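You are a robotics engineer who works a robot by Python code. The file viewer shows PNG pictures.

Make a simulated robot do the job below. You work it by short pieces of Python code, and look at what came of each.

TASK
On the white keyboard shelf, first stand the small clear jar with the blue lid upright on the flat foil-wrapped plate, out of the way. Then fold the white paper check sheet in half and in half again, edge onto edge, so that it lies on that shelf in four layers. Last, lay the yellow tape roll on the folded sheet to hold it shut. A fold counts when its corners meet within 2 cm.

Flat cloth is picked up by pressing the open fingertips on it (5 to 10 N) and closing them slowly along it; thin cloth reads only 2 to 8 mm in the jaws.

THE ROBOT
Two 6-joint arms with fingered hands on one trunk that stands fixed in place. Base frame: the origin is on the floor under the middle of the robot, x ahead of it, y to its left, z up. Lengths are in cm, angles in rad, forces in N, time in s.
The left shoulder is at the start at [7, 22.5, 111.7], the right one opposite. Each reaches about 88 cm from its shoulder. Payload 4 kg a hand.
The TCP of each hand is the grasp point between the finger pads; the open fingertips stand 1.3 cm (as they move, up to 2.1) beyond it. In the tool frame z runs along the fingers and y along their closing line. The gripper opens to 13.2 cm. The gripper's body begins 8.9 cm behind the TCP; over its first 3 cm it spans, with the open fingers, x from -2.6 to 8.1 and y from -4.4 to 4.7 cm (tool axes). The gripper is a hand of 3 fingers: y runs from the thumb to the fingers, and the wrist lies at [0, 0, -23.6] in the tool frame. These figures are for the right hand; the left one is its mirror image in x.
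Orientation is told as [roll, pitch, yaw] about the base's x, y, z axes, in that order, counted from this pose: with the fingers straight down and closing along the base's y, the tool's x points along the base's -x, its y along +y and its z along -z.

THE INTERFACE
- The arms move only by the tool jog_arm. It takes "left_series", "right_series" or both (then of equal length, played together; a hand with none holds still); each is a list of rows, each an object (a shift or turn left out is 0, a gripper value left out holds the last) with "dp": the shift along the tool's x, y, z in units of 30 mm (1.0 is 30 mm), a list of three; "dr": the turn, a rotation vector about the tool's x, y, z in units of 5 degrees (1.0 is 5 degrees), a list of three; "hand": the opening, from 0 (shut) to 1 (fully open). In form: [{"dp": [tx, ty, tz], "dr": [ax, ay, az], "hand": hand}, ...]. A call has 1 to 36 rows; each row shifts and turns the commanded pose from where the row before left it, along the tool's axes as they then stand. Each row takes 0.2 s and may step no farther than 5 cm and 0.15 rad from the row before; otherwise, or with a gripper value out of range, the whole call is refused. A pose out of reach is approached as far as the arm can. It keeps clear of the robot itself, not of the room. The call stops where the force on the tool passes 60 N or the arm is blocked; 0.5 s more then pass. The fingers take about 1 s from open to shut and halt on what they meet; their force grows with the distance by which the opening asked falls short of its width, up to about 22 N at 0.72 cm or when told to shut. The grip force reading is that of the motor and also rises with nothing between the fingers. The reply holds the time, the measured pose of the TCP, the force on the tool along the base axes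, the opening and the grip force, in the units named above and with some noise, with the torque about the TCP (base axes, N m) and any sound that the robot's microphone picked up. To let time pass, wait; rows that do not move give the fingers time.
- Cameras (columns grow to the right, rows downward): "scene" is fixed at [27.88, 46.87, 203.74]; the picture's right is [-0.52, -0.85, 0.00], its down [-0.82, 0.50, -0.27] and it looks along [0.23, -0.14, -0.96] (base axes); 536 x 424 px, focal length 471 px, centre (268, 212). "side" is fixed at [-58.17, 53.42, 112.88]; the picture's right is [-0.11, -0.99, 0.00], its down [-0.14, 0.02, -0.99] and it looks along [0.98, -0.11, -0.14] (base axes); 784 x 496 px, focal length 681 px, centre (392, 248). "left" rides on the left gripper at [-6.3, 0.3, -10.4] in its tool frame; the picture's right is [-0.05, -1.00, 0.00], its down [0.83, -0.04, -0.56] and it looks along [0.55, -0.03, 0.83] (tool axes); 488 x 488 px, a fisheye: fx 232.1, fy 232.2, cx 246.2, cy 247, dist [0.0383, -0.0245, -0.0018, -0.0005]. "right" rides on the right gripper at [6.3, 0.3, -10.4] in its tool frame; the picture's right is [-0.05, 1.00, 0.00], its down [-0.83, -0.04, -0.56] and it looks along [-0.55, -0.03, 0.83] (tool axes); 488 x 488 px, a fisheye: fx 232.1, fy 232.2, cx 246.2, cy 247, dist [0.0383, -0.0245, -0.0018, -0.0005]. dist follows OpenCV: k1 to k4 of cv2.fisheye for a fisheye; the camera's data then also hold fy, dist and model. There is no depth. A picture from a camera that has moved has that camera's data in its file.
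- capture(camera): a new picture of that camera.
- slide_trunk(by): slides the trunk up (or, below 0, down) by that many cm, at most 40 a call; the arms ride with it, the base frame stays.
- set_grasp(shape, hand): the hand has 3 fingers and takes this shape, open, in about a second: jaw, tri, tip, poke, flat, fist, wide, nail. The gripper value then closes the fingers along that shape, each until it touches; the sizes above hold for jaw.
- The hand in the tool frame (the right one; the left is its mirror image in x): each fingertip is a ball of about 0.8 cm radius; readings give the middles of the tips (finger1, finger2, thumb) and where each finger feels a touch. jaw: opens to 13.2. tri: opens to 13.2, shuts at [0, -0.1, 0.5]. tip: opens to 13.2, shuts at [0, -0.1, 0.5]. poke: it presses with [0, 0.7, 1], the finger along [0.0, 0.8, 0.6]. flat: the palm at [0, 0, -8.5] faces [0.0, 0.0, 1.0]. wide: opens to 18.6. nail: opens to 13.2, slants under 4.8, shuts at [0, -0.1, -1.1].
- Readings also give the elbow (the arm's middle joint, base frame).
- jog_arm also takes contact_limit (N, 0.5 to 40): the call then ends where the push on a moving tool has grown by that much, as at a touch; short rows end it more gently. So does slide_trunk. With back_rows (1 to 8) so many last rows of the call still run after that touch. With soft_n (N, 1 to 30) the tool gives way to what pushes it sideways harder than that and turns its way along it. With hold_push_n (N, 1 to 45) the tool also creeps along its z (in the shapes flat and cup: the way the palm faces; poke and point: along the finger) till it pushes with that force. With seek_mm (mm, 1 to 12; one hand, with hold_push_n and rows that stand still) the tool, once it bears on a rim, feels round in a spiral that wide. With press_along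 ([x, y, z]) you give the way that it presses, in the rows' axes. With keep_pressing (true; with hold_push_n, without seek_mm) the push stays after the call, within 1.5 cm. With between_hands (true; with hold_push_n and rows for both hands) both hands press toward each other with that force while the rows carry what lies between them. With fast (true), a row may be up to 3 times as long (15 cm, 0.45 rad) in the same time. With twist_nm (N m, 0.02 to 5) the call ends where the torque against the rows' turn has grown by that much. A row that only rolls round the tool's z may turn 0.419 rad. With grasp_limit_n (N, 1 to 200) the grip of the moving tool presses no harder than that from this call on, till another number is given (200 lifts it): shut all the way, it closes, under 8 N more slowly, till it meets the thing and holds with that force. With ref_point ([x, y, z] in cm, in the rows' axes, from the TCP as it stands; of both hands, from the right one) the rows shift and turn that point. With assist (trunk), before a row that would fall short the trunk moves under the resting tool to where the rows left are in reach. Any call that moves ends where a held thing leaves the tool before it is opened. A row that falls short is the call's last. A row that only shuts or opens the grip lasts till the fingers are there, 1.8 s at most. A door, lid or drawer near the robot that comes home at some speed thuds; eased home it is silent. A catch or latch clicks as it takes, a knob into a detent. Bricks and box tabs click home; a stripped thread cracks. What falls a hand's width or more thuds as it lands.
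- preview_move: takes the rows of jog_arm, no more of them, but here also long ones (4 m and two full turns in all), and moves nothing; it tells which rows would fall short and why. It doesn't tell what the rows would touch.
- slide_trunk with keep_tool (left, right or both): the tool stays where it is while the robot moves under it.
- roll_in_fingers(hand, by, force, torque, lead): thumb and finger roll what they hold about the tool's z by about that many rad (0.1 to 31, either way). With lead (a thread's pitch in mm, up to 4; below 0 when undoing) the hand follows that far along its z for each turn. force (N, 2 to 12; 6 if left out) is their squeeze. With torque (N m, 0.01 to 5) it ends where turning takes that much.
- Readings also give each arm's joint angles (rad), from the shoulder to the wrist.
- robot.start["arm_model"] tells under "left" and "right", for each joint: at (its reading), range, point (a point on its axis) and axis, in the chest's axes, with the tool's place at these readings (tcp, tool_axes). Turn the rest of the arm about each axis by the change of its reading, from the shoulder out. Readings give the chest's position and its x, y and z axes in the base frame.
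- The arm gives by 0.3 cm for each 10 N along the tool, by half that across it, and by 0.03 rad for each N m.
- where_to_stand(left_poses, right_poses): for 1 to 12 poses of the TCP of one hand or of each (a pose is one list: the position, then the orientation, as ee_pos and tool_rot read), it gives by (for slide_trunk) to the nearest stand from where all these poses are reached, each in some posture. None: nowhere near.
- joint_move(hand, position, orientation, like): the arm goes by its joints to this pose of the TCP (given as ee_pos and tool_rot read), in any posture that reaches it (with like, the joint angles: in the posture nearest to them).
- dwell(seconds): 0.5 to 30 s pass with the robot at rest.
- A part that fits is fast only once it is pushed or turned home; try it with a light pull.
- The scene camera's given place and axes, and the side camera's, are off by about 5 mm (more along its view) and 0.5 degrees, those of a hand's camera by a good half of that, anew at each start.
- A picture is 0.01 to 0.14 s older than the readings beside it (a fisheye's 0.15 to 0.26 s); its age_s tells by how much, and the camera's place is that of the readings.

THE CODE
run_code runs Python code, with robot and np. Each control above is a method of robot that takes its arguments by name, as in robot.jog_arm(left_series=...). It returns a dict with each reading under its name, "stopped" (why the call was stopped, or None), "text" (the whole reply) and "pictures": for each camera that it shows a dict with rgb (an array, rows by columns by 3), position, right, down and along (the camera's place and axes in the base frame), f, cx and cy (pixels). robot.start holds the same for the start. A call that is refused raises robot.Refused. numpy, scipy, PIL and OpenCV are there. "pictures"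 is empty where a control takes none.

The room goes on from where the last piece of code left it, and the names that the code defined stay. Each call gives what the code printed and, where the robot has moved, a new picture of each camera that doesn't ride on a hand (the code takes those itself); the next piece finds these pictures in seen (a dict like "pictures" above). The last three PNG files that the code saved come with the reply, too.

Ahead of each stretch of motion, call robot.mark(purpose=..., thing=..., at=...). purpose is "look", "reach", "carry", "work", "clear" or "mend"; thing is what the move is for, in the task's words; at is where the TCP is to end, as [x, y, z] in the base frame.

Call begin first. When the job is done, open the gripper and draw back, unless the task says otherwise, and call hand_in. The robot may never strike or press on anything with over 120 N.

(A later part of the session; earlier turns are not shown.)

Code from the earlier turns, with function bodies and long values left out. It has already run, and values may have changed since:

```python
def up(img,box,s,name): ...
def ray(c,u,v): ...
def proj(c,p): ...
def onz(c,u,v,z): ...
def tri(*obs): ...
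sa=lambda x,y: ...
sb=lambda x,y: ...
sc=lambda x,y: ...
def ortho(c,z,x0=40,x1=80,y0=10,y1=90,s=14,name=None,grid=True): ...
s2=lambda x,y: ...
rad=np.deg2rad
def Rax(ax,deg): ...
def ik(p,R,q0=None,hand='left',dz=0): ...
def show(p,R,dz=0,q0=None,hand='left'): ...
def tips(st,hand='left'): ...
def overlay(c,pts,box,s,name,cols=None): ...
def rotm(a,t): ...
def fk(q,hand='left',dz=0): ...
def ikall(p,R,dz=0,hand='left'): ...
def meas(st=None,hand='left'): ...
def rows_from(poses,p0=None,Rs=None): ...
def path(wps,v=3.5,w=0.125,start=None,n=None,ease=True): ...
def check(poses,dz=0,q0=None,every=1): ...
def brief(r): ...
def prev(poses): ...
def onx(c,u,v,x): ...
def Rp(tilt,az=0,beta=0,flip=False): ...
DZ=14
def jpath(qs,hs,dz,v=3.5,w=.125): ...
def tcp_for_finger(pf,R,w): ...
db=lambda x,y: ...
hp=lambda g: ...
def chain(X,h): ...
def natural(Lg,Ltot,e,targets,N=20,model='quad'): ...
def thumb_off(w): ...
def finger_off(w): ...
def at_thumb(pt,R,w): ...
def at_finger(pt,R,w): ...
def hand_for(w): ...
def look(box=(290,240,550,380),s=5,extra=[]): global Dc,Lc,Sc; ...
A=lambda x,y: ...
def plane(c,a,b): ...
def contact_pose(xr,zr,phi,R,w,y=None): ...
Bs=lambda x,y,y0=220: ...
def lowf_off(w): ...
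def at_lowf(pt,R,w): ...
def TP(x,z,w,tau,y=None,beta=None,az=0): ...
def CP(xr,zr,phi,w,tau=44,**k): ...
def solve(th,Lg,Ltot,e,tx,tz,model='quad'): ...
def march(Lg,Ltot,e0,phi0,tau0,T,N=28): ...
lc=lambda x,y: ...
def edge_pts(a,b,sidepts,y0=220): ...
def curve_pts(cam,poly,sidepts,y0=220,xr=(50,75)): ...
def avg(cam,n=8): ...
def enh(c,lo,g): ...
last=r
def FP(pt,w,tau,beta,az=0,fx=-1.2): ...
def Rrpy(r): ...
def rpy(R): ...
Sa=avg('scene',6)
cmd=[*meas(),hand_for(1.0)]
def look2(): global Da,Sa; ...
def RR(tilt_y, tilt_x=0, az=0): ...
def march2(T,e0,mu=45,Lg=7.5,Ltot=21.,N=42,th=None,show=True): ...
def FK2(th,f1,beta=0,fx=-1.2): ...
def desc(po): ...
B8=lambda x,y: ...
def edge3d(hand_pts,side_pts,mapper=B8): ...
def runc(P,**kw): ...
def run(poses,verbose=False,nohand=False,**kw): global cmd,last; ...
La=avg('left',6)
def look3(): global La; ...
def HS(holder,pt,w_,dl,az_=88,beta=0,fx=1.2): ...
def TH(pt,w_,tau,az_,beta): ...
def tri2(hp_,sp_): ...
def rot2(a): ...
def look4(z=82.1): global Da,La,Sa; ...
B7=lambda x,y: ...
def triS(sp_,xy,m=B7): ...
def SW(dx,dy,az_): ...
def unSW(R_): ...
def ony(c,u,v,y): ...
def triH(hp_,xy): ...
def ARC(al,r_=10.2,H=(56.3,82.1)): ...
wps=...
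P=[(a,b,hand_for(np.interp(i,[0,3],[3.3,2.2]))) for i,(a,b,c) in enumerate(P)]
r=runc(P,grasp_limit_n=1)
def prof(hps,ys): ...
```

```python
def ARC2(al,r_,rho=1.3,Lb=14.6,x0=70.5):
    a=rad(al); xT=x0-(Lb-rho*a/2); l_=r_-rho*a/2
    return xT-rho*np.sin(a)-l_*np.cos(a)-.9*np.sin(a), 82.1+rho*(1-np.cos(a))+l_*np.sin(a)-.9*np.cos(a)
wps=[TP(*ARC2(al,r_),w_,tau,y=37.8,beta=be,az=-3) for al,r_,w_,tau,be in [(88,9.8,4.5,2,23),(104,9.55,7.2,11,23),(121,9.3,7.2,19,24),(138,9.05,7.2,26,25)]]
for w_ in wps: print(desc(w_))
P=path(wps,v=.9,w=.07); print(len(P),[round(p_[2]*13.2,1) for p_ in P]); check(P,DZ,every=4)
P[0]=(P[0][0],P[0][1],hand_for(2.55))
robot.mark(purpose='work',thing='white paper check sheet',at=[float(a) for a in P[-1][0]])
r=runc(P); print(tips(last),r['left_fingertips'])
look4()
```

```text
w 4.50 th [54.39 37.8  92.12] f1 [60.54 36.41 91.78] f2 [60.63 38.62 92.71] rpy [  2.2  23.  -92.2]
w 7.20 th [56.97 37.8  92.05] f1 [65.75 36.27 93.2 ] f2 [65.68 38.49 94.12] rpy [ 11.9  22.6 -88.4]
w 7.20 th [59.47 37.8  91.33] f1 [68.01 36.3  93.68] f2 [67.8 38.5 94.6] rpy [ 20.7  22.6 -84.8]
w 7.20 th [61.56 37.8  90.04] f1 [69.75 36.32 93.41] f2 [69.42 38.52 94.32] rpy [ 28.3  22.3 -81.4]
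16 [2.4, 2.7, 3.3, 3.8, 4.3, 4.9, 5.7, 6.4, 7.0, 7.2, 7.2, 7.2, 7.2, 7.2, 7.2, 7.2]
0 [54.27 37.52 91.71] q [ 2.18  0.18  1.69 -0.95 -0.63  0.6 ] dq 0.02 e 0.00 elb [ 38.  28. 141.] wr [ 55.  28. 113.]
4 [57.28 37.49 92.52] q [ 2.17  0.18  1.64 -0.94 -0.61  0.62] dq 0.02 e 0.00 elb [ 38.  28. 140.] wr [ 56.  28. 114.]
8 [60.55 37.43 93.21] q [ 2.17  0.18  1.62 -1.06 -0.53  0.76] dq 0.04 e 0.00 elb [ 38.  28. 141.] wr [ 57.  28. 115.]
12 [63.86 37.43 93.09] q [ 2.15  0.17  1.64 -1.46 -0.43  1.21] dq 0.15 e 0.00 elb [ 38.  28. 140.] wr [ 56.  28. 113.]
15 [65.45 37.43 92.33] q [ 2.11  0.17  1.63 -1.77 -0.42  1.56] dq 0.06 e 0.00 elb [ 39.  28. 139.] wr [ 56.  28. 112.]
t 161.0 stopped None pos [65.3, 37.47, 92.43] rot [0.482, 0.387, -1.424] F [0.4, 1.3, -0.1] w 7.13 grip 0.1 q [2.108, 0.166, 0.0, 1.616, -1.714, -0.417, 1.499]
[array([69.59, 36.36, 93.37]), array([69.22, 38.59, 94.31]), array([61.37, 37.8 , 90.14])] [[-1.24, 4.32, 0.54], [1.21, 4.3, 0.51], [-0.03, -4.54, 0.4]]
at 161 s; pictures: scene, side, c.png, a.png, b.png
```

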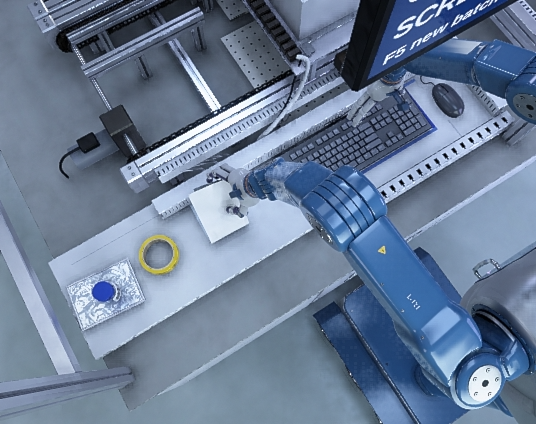

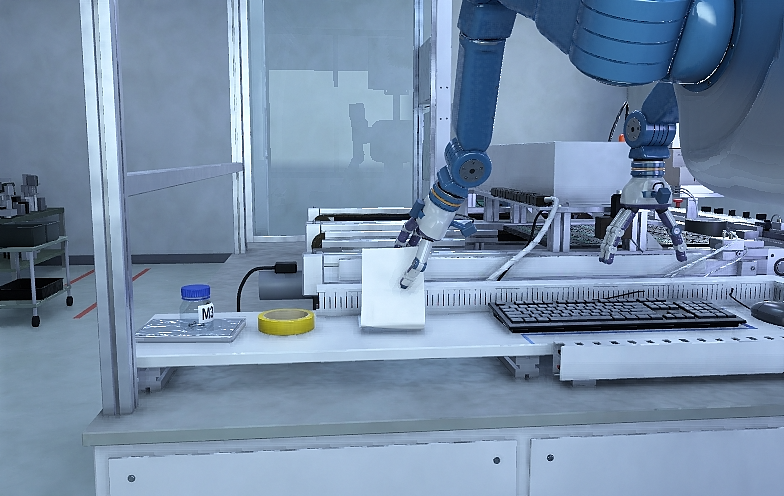

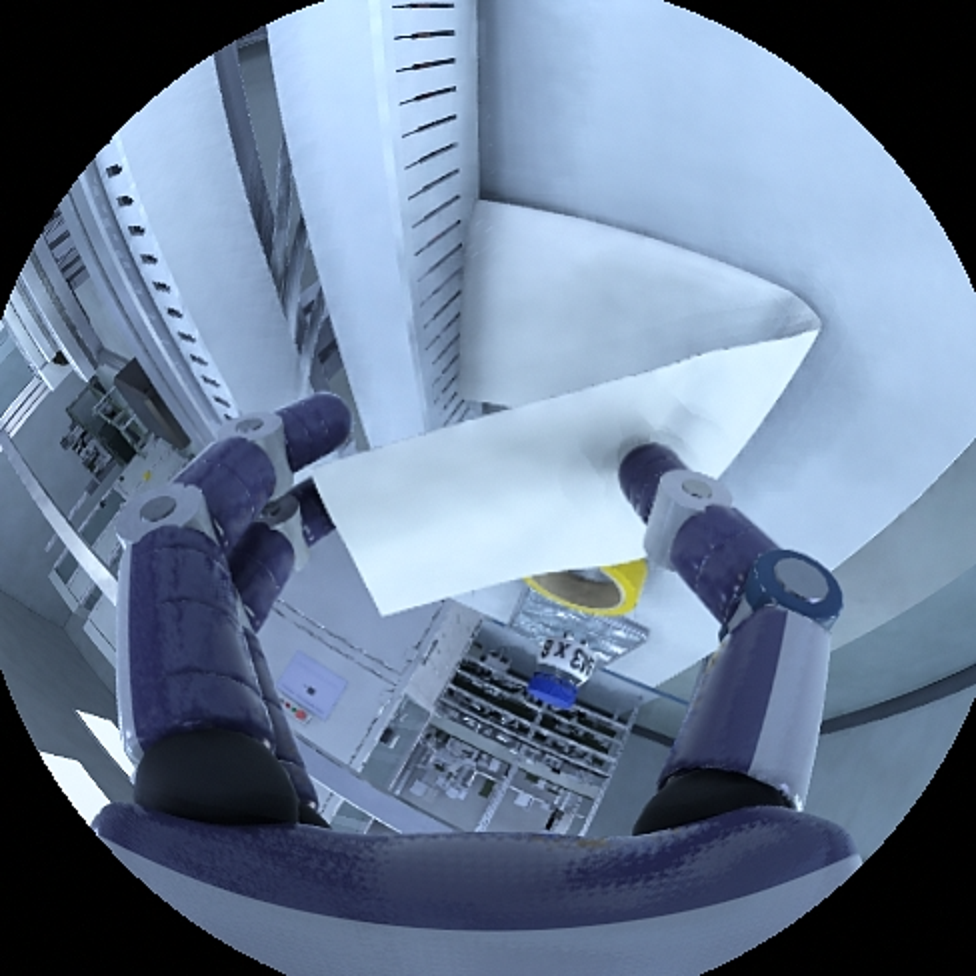

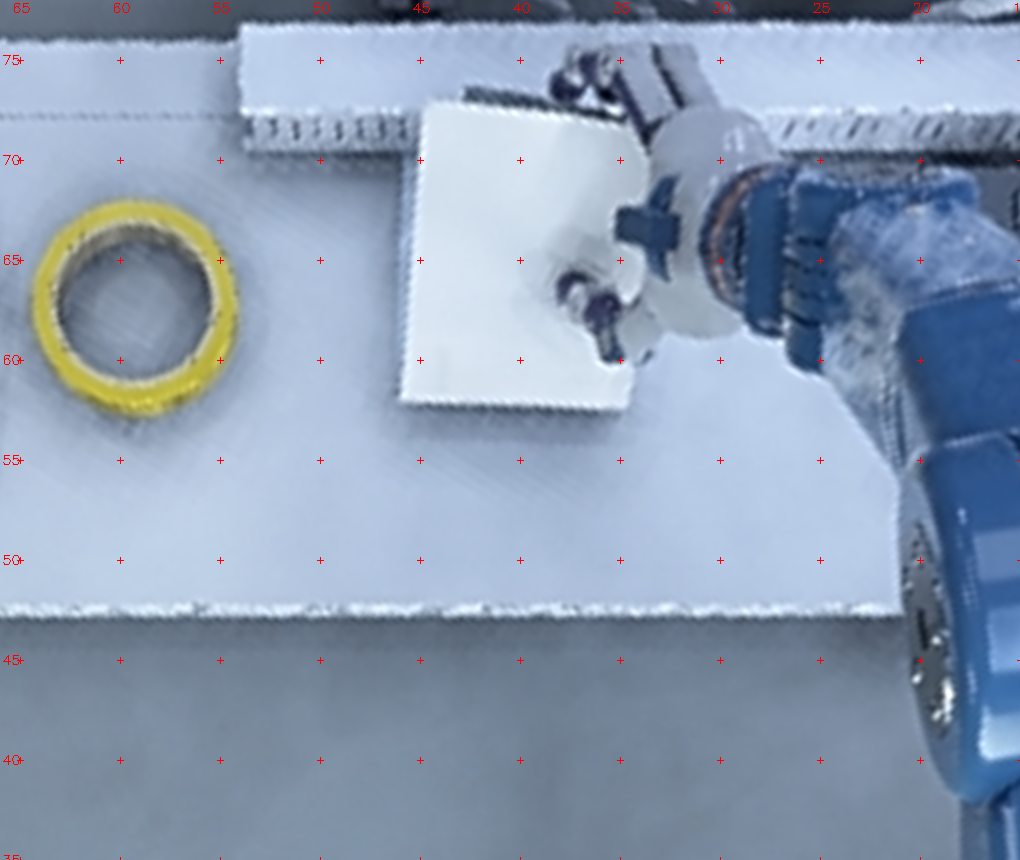

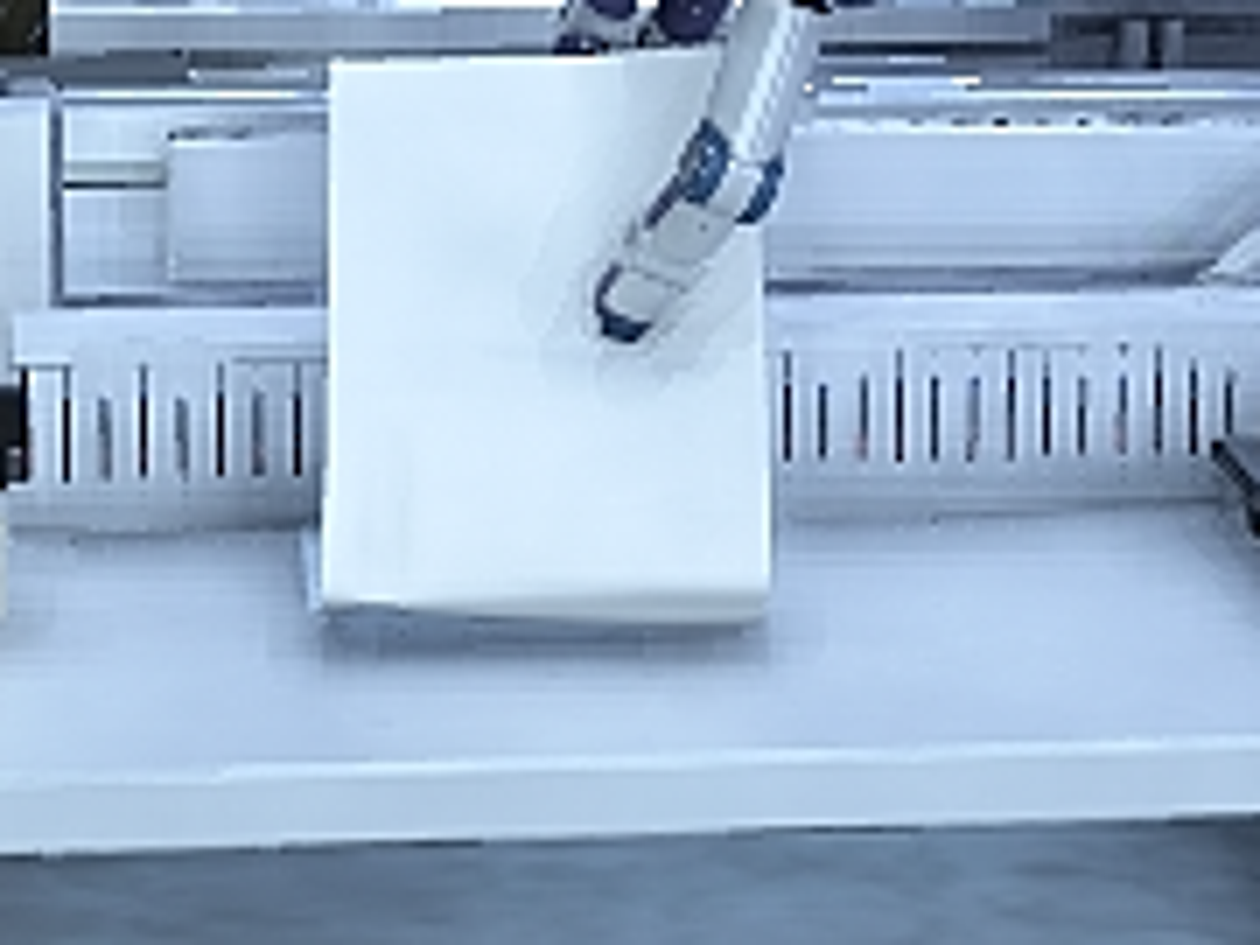

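```python
def tri2(hp_,sp_,m=B7):
    o1,d1=ray(*lc(*hp_)); o2,d2=ray(*m(*sp_)); o2=o2+np.array([0,.2,.3]); n_=np.cross(d1,d2)
    return (o1+np.cross(o2-o1,d2)@n_/(n_@n_)*d1).round(2), round(abs((o2-o1)@n_)/np.linalg.norm(n_),2)
print('cam',Lc['position'])
print('left corner',tri2((383,614),(330,60)),triS((330,60),(72.9,44.75)),triH((383,614),(72.9,44.75)))
print('bend right',tri2((820,325),(768,597)),triS((768,597),(57.5,34.7)),triH((820,325),(57.5,34.7)))
print('bend left',triS((322,603),(57.9,46.0)))
print('flap right edge by side',[onx(*B7(*p_),x_).round(2) for p_,x_ in [((768,560),58),((765,240),64)]])
prof([(481,199),(560,212),(640,235),(720,262),(770,282),(800,298),(820,325),(800,338),(700,357),(560,395),(430,433),(308,475)],34.75)
overlay(enh(La,90,1.7),[],(140,80,440,320),4,'c.png')
```

```text
cam [62.21 27.52 98.62]
left corner (array([68.57, 44.87, 95.51]), np.float64(0.03)) (array([68.12, 44.99, 95.55]), np.float64(0.09)) (array([68.57, 44.87, 95.51]), np.float64(0.42))
bend right (array([57.52, 34.88, 83.29]), np.float64(0.22)) (array([57.43, 34.81, 83.22]), np.float64(0.13)) (array([57.51, 34.9 , 83.25]), np.float64(0.12))
bend left (array([57.81, 46.01, 83.3 ]), np.float64(0.12))
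flap right edge by side [array([58.  , 34.39, 83.73]), array([64.  , 33.55, 90.86])]
(481, 199) [71.06 34.75 82.  ] arc 0.00
(560, 212) [67.78 34.75 81.74] arc 3.29
(640, 235) [64.56 34.75 81.93] arc 6.52
(720, 262) [61.49 34.75 81.95] arc 9.59
(770, 282) [59.53 34.75 81.95] arc 11.55
(800, 298) [58.32 34.75 82.18] arc 12.78
(820, 325) [57.6  34.75 83.56] arc 14.33
(800, 338) [58.44 34.75 85.08] arc 16.06
(700, 357) [61.41 34.75 88.25] arc 20.41
(560, 395) [64.14 34.75 91.42] arc 24.60
(430, 433) [66.12 34.75 93.66] arc 27.59
(308, 475) [67.82 34.75 95.68] arc 30.22
at 161 s; pictures: c.png
```

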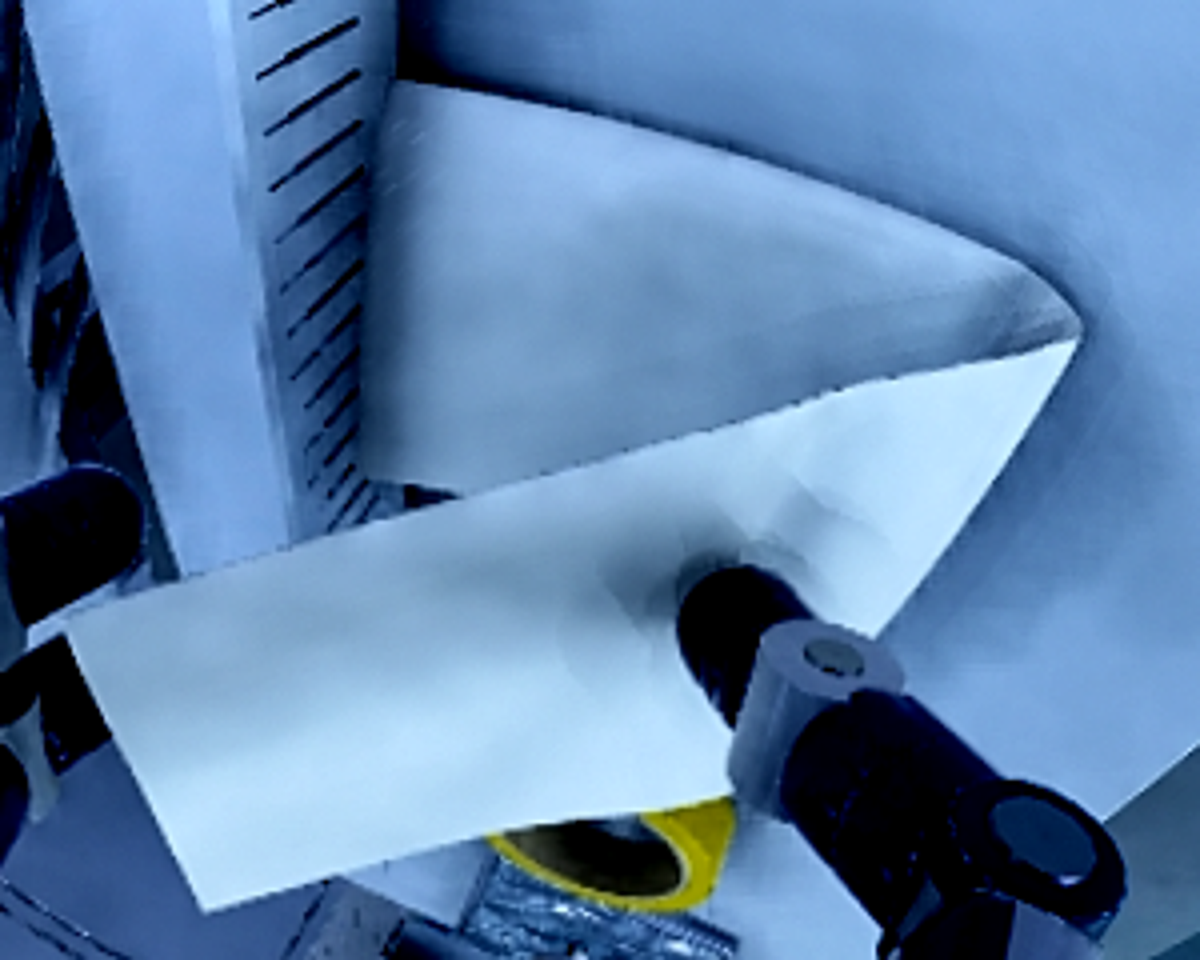

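```python
wps=[TP(61.2,89.6,9.0,26,y=37.9,beta=25,az=-2.5),TP(61.1,88.0,9.6,27,y=38.1,beta=25,az=-2),TP(61.0,85.4,9.6,29,y=38.4,beta=25,az=-1)]
for w_ in wps: print(desc(w_))
P=path(wps,v=.6,w=.06); print(len(P),[round(p_[2]*13.2,1) for p_ in P]); check(P,DZ,every=4)
robot.mark(purpose='work',thing='white paper check sheet',at=[float(a) for a in P[-1][0]])
r=runc(P); print(tips(last),r['left_fingertips'])
look4()
```

```text
w 9.00 th [61.2 37.9 89.6] f1 [71.02 36.42 93.75] f2 [70.67 38.62 94.66] rpy [ 28.3  22.3 -80.9]
w 9.60 th [61.1 38.1 88. ] f1 [71.4  36.69 92.6 ] f2 [71.01 38.88 93.5 ] rpy [ 29.3  22.1 -80. ]
w 9.60 th [61.  38.4 85.4] f1 [71.15 37.18 90.36] f2 [70.7  39.36 91.24] rpy [ 31.5  21.7 -78.3]
10 [8.1, 9.1, 9.4, 9.6, 9.6, 9.6, 9.6, 9.6, 9.6, 9.6]
0 [65.68 37.48 92.32] q [ 2.11  0.16  1.62 -1.75 -0.42  1.54] dq 0.04 e 0.00 elb [ 39.  28. 139.] wr [ 56.  28. 112.]
4 [66.03 37.81 90.61] q [ 2.05  0.16  1.59 -1.83 -0.43  1.65] dq 0.04 e 0.00 elb [ 40.  28. 137.] wr [ 56.  28. 110.]
8 [65.87 38.13 88.66] q [ 2.    0.17  1.58 -1.97 -0.44  1.8 ] dq 0.03 e 0.00 elb [ 40.  28. 135.] wr [ 55.  28. 107.]
9 [65.83 38.16 88.47] q [ 2.    0.17  1.58 -1.98 -0.44  1.82] dq 0.02 e 0.00 elb [ 40.  28. 135.] wr [ 55.  28. 107.]
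t 163.3 stopped None pos [65.62, 38.06, 88.56] rot [0.539, 0.379, -1.37] F [0.0, 0.2, 0.7] w 9.51 grip 0.0 q [1.993, 0.168, 0.0, 1.562, -1.936, -0.435, 1.772]
[array([70.97, 37.05, 90.35]), array([70.66, 39.21, 91.28]), array([60.81, 38.36, 85.44])] [[-1.25, 5.57, 0.5], [1.12, 5.71, 0.52], [0.01, -5.72, 0.5]]
at 163 s; pictures: scene, side, c.png, a.png, b.png
```

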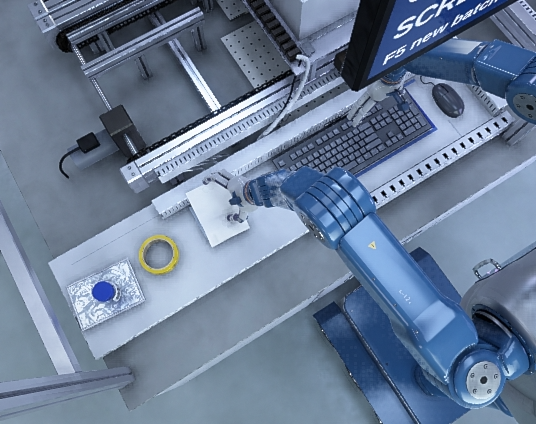

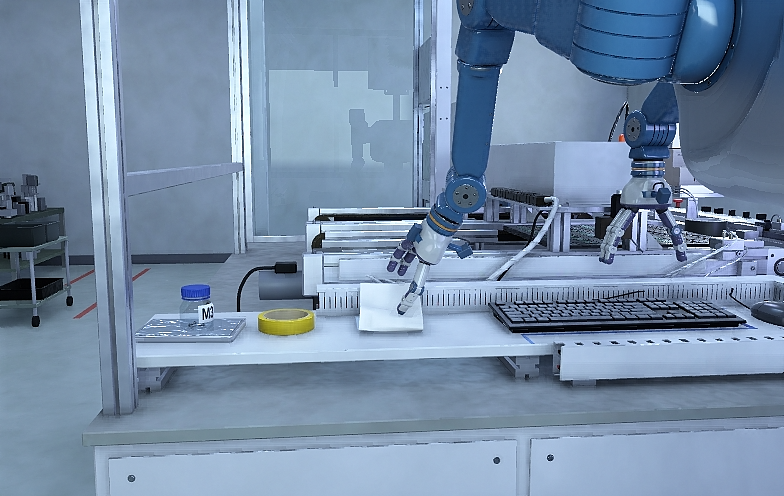

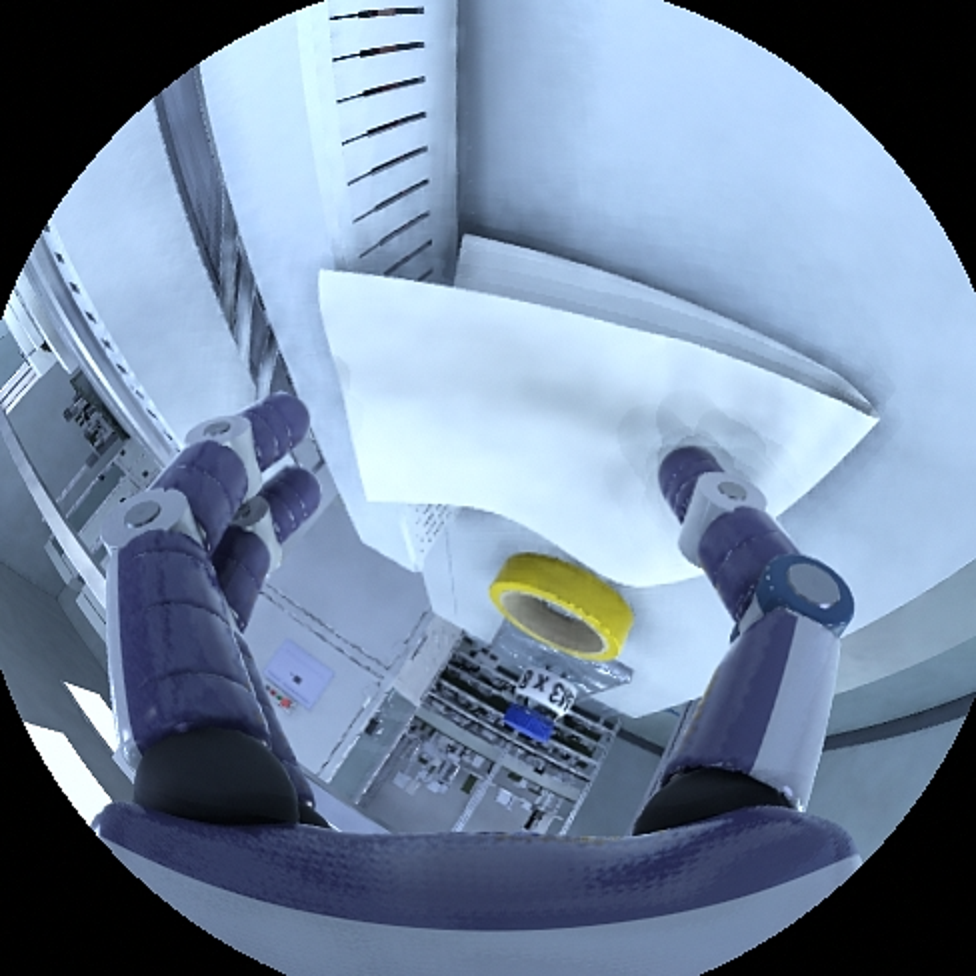

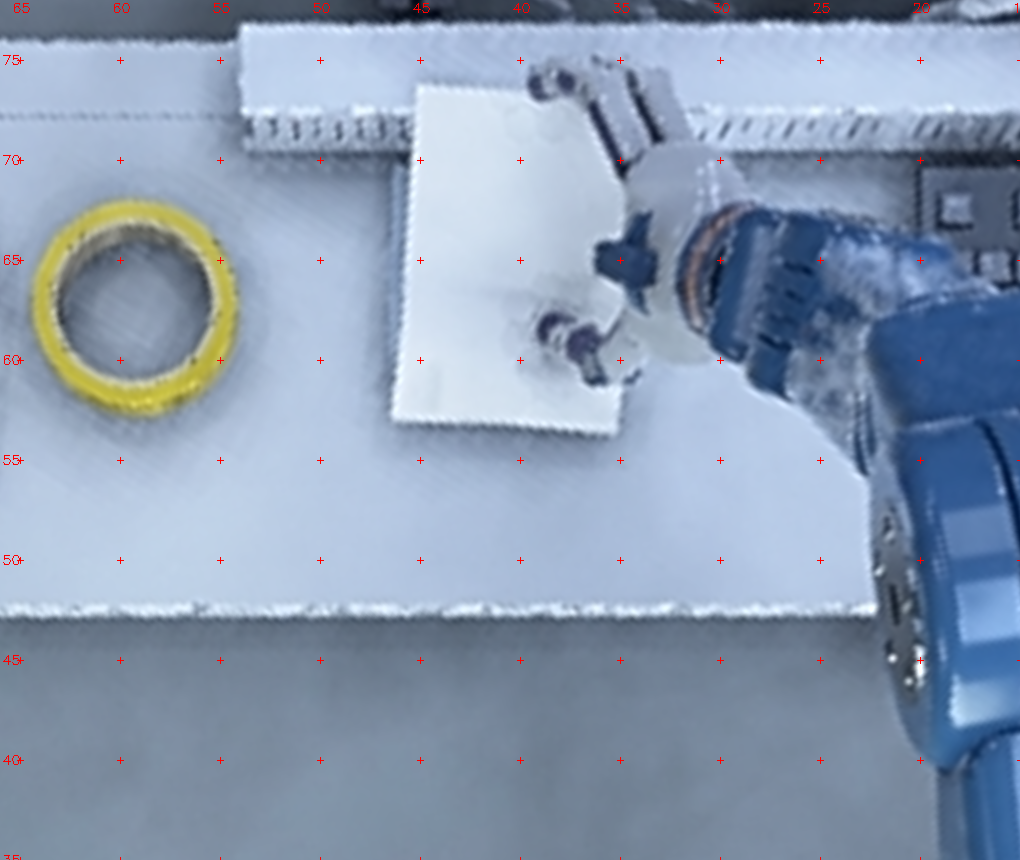

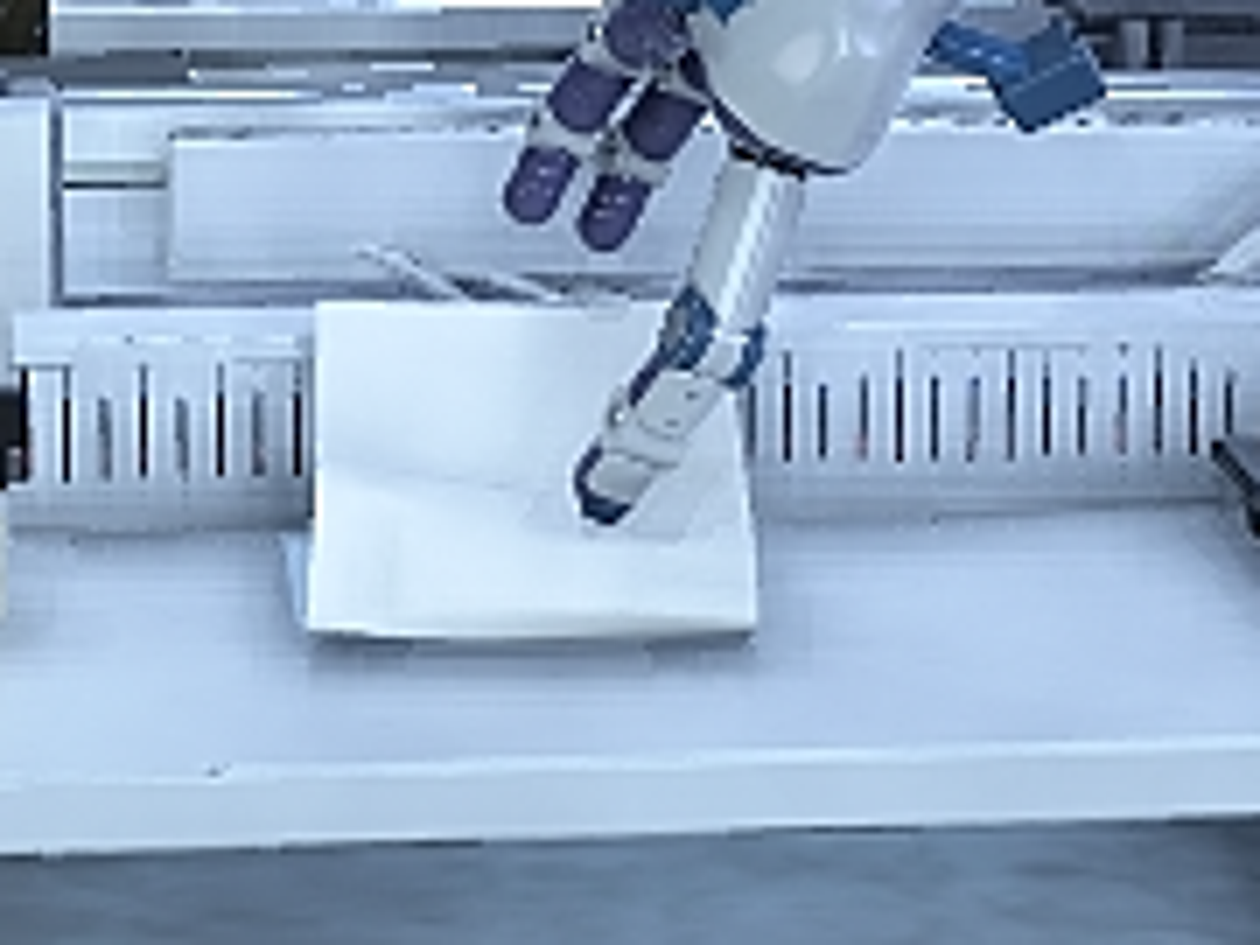

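```python
print('cam',Lc['position'])
print('flap left corner',tri2((368,502),(315,303)),triS((315,303),(73.75,45.15)))
print('flap crease corner',onz(*lc(320,268),87.1),onz(*lc(320,268),87.6))
print('bend right',tri2((880,418),(757,622)),triS((757,622),(56.25,35.2)),triH((880,418),(56.25,35.2)))
print('bend left',triS((305,630),(56.95,46.35)))
print('base corner',[onz(*lc(463,233),z_).round(2) for z_ in (82.1,82.5,83)])
print('duct foot',[onz(*lc(*p_),82.0).round(2) for p_ in [(459,100),(458,200),(457,250)]])
print('flap crease edge by side',[onx(*B7(*p_),x_).round(2) for p_,x_ in [((756,560),59),((748,440),66)]])
ortho(Sa,82.1,50,78,28,52,36,'a.png'); overlay(enh(La,90,1.7),[],(140,90,460,320),4,'c.png')
```

```text
cam [62.33 28.11 94.73]
flap left corner (array([71.58, 45.13, 88.35]), np.float64(0.08)) (array([71.62, 45.24, 88.27]), np.float64(0.13))
flap crease corner [72.   34.64 87.1 ] [71.37 34.21 87.6 ]
bend right (array([56.13, 35.18, 82.93]), np.float64(0.01)) (array([56.27, 35.28, 82.89]), np.float64(0.13)) (array([56.14, 35.17, 82.95]), np.float64(0.16))
bend left (array([56.98, 46.36, 82.84]), np.float64(0.02))
base corner [array([70.43, 35.48, 82.1 ]), array([70.17, 35.24, 82.5 ]), array([69.85, 34.95, 83.  ])]
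duct foot [array([70.63, 30.82, 82.  ]), array([70.68, 34.31, 82.  ]), array([70.75, 36.29, 82.  ])]
flap crease edge by side [array([59.  , 34.54, 83.49]), array([66.  , 33.65, 85.05])]
at 163 s; pictures: a.png, c.png
```

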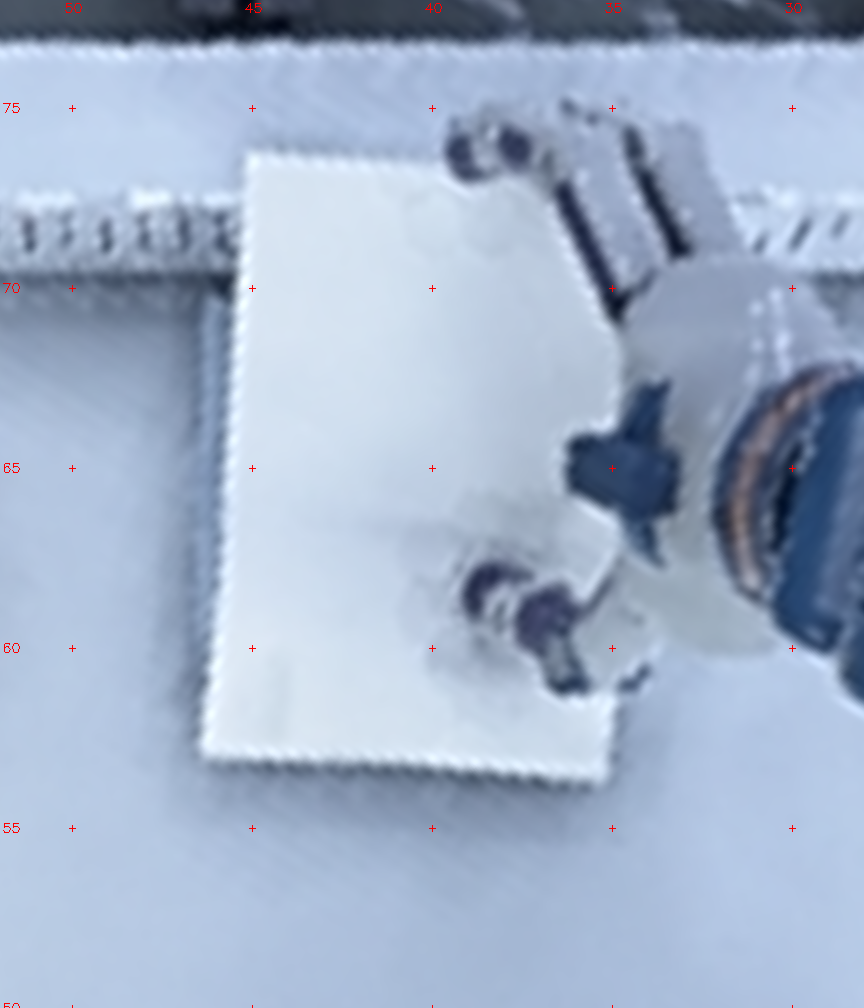

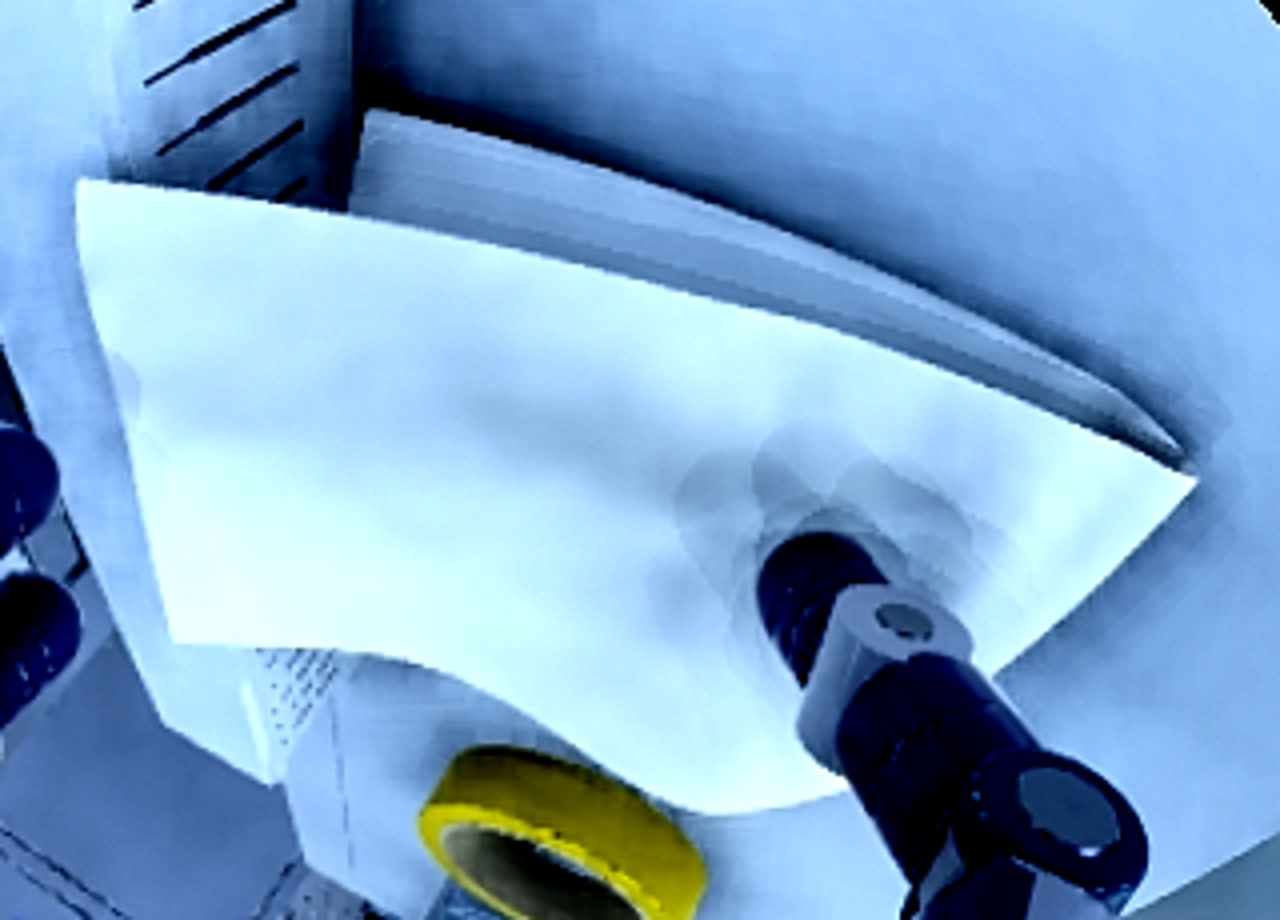

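```python
wps=[TP(60.4,85.05,9.6,29.5,y=38.2,beta=25,az=0),TP(59.0,84.95,7.4,31,y=37.6,beta=25,az=3),TP(57.7,84.9,5.0,33,y=37.0,beta=25,az=7)]
for w_ in wps: print(desc(w_))
P=path(wps,v=.5,w=.05); print(len(P),[round(p_[2]*13.2,1) for p_ in P]); check(P,DZ,every=4)
P+=[P[-1]]
robot.mark(purpose='work',thing='white paper check sheet',at=[float(a) for a in P[-1][0]])
r=runc(P,grasp_limit_n=8); print(tips(last),r['left_fingertips'])
look4(); ortho(Sa,82.1,48,78,26,52,34,'a.png');
```

```text
w 9.60 th [60.4  38.2  85.05] f1 [70.53 37.15 90.09] f2 [70.03 39.33 90.98] rpy [ 32.   21.6 -77.1]
w 7.40 th [59.   37.6  84.95] f1 [67.15 36.98 89.12] f2 [66.52 39.13 89.99] rpy [ 33.5  21.2 -73.5]
w 5.00 th [57.7 37.  84.9] f1 [63.73 36.69 88.05] f2 [62.91 38.78 88.9 ] rpy [ 35.6  20.8 -68.7]
14 [9.6, 9.6, 9.5, 9.3, 8.8, 8.3, 7.8, 7.3, 6.9, 6.4, 6.0, 5.5, 5.2, 5.0]
0 [65.69 38.13 88.39] q [ 1.99  0.17  1.58 -1.99 -0.45  1.84] dq 0.06 e 0.00 elb [ 40.  28. 135.] wr [ 55.  28. 107.]
4 [64.04 37.85 87.87] q [ 2.    0.15  1.64 -2.07 -0.49  1.98] dq 0.04 e 0.00 elb [ 40.  27. 135.] wr [ 54.  28. 106.]
8 [62.22 37.53 87.49] q [ 2.    0.14  1.71 -2.14 -0.54  2.12] dq 0.03 e 0.00 elb [ 40.  27. 135.] wr [ 52.  27. 106.]
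12 [60.54 37.2  87.09] q [ 2.    0.12  1.76 -2.17 -0.6   2.25] dq 0.02 e 0.00 elb [ 40.  26. 135.] wr [ 50.  26. 105.]
13 [60.38 37.17 87.05] q [ 2.    0.12  1.77 -2.18 -0.6   2.26] dq 0.01 e 0.00 elb [ 40.  26. 135.] wr [ 50.  26. 105.]
t 166.8 stopped None pos [60.28, 37.23, 87.3] rot [0.618, 0.368, -1.203] F [0.5, -0.4, -0.3] w 4.95 grip 0.0 q [1.998, 0.112, 0.0, 1.758, -2.155, -0.595, 2.234]
[array([63.64, 36.75, 88.25]), array([62.7 , 38.78, 89.12]), array([57.57, 36.98, 85.12])] [[-1.2, 3.27, 0.51], [1.19, 3.16, 0.41], [-0.09, -3.47, 0.36]]
at 167 s; pictures: scene, side, c.png, b.png, a.png
```

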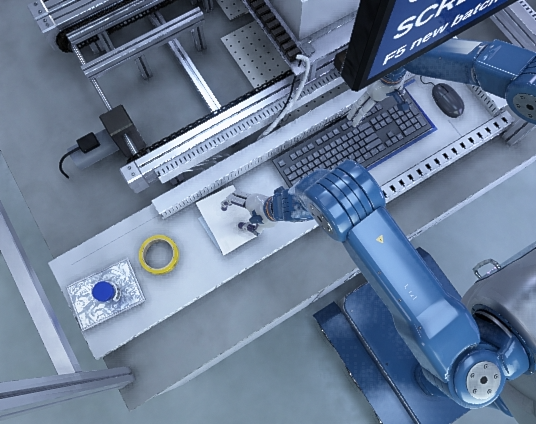

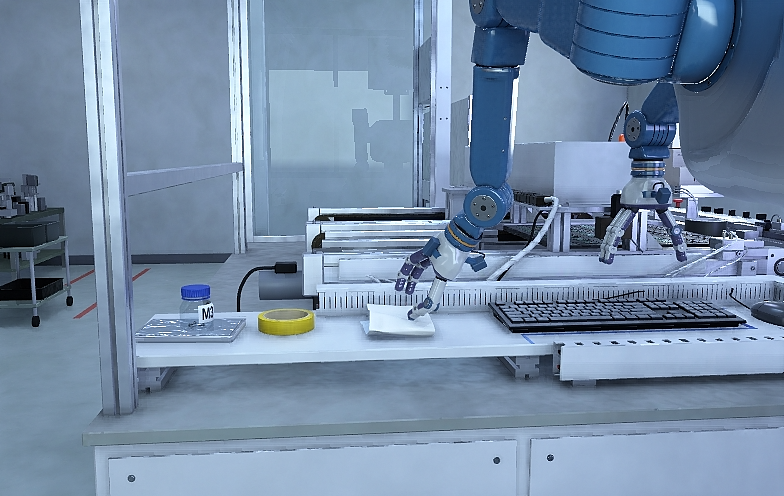

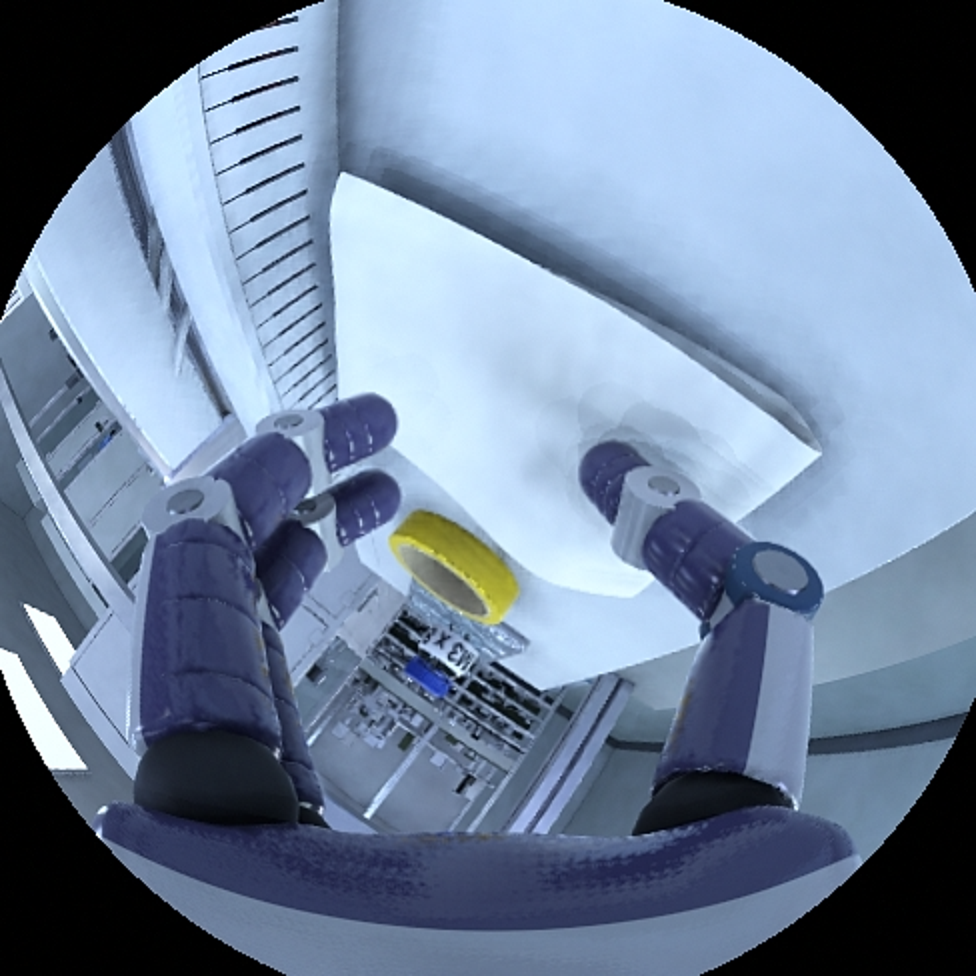

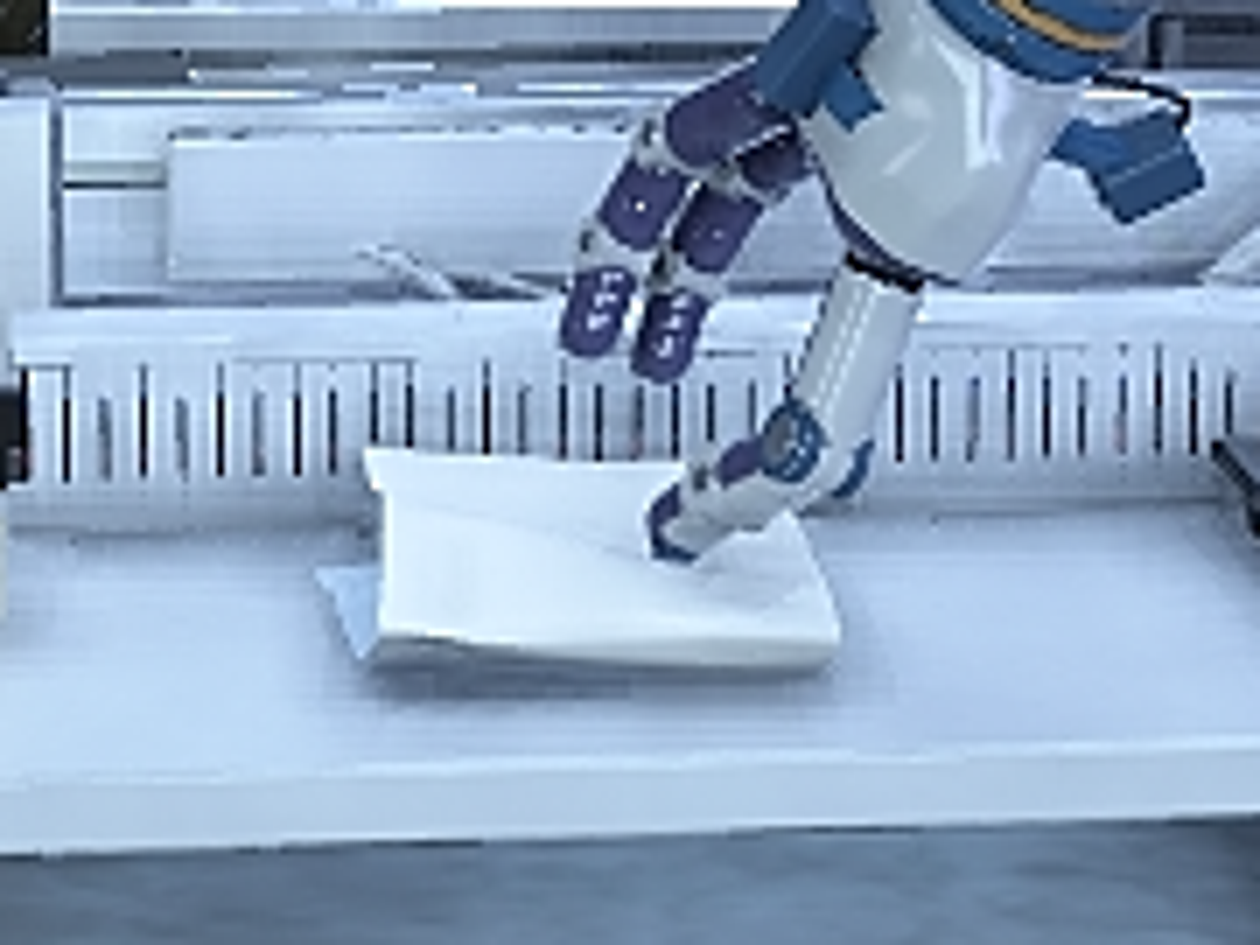

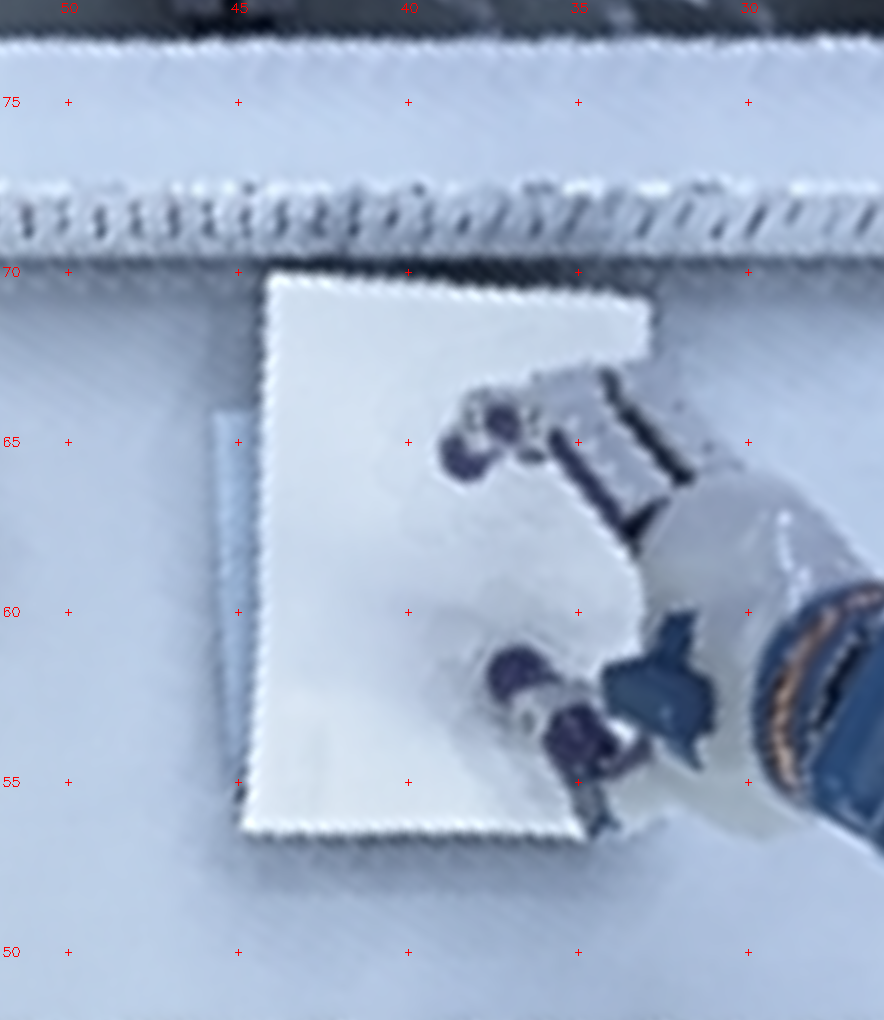

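```python
look4()
print(tips(last)); print(last['text'])
```

```text
[array([63.64, 36.75, 88.25]), array([62.7 , 38.78, 89.12]), array([57.57, 36.98, 85.12])]
time: 166.8
left_ee_pos: [60.28, 37.23, 87.3]
left_tool_rot: [0.618, 0.368, -1.203]
left_force: [0.5, -0.4, -0.3]
left_moment: [0.03, -0.01, -0.01]
left_gripper_width: 4.95
left_grasp_force: 0.0
left_shape: jaw
left_fingertips: [[-1.2, 3.27, 0.51], [1.19, 3.16, 0.41], [-0.09, -3.47, 0.36]]
left_joint angles: [1.998, 0.112, 0.0, 1.758, -2.155, -0.595, 2.234]
left_elbow: [37.44, 25.99, 136.28]
right_ee_pos: [64.26, -8.18, 93.78]
right_tool_rot: [-0.008, -0.001, -0.013]
right_force: [-0.5, 0.0, 0.2]
right_moment: [0.03, 0.0, -0.01]
right_gripper_width: 13.2
right_grasp_force: 0.1
right_shape: jaw
right_fingertips: [[1.19, 7.37, 0.55], [-1.25, 7.39, 0.52], [-0.05, -7.51, 0.43]]
right_joint angles: [2.025, -0.302, 0.0, 1.131, 0.155, -0.867, -1.384]
right_elbow: [36.02, -12.98, 136.62]
left joints allow a turn about the tool's z of: [5.061, -0.873]
trunk travel left (down, up): [-79.1, 4.9]
chest position: [2.47, 0.06, 125.66]
chest axes: [[0.9998, 0.0, -0.0193], [0.0, 1.0, 0.0], [0.0193, 0.0, 0.9998]]
at 167 s; pictures: c.png, a.png, b.png
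```

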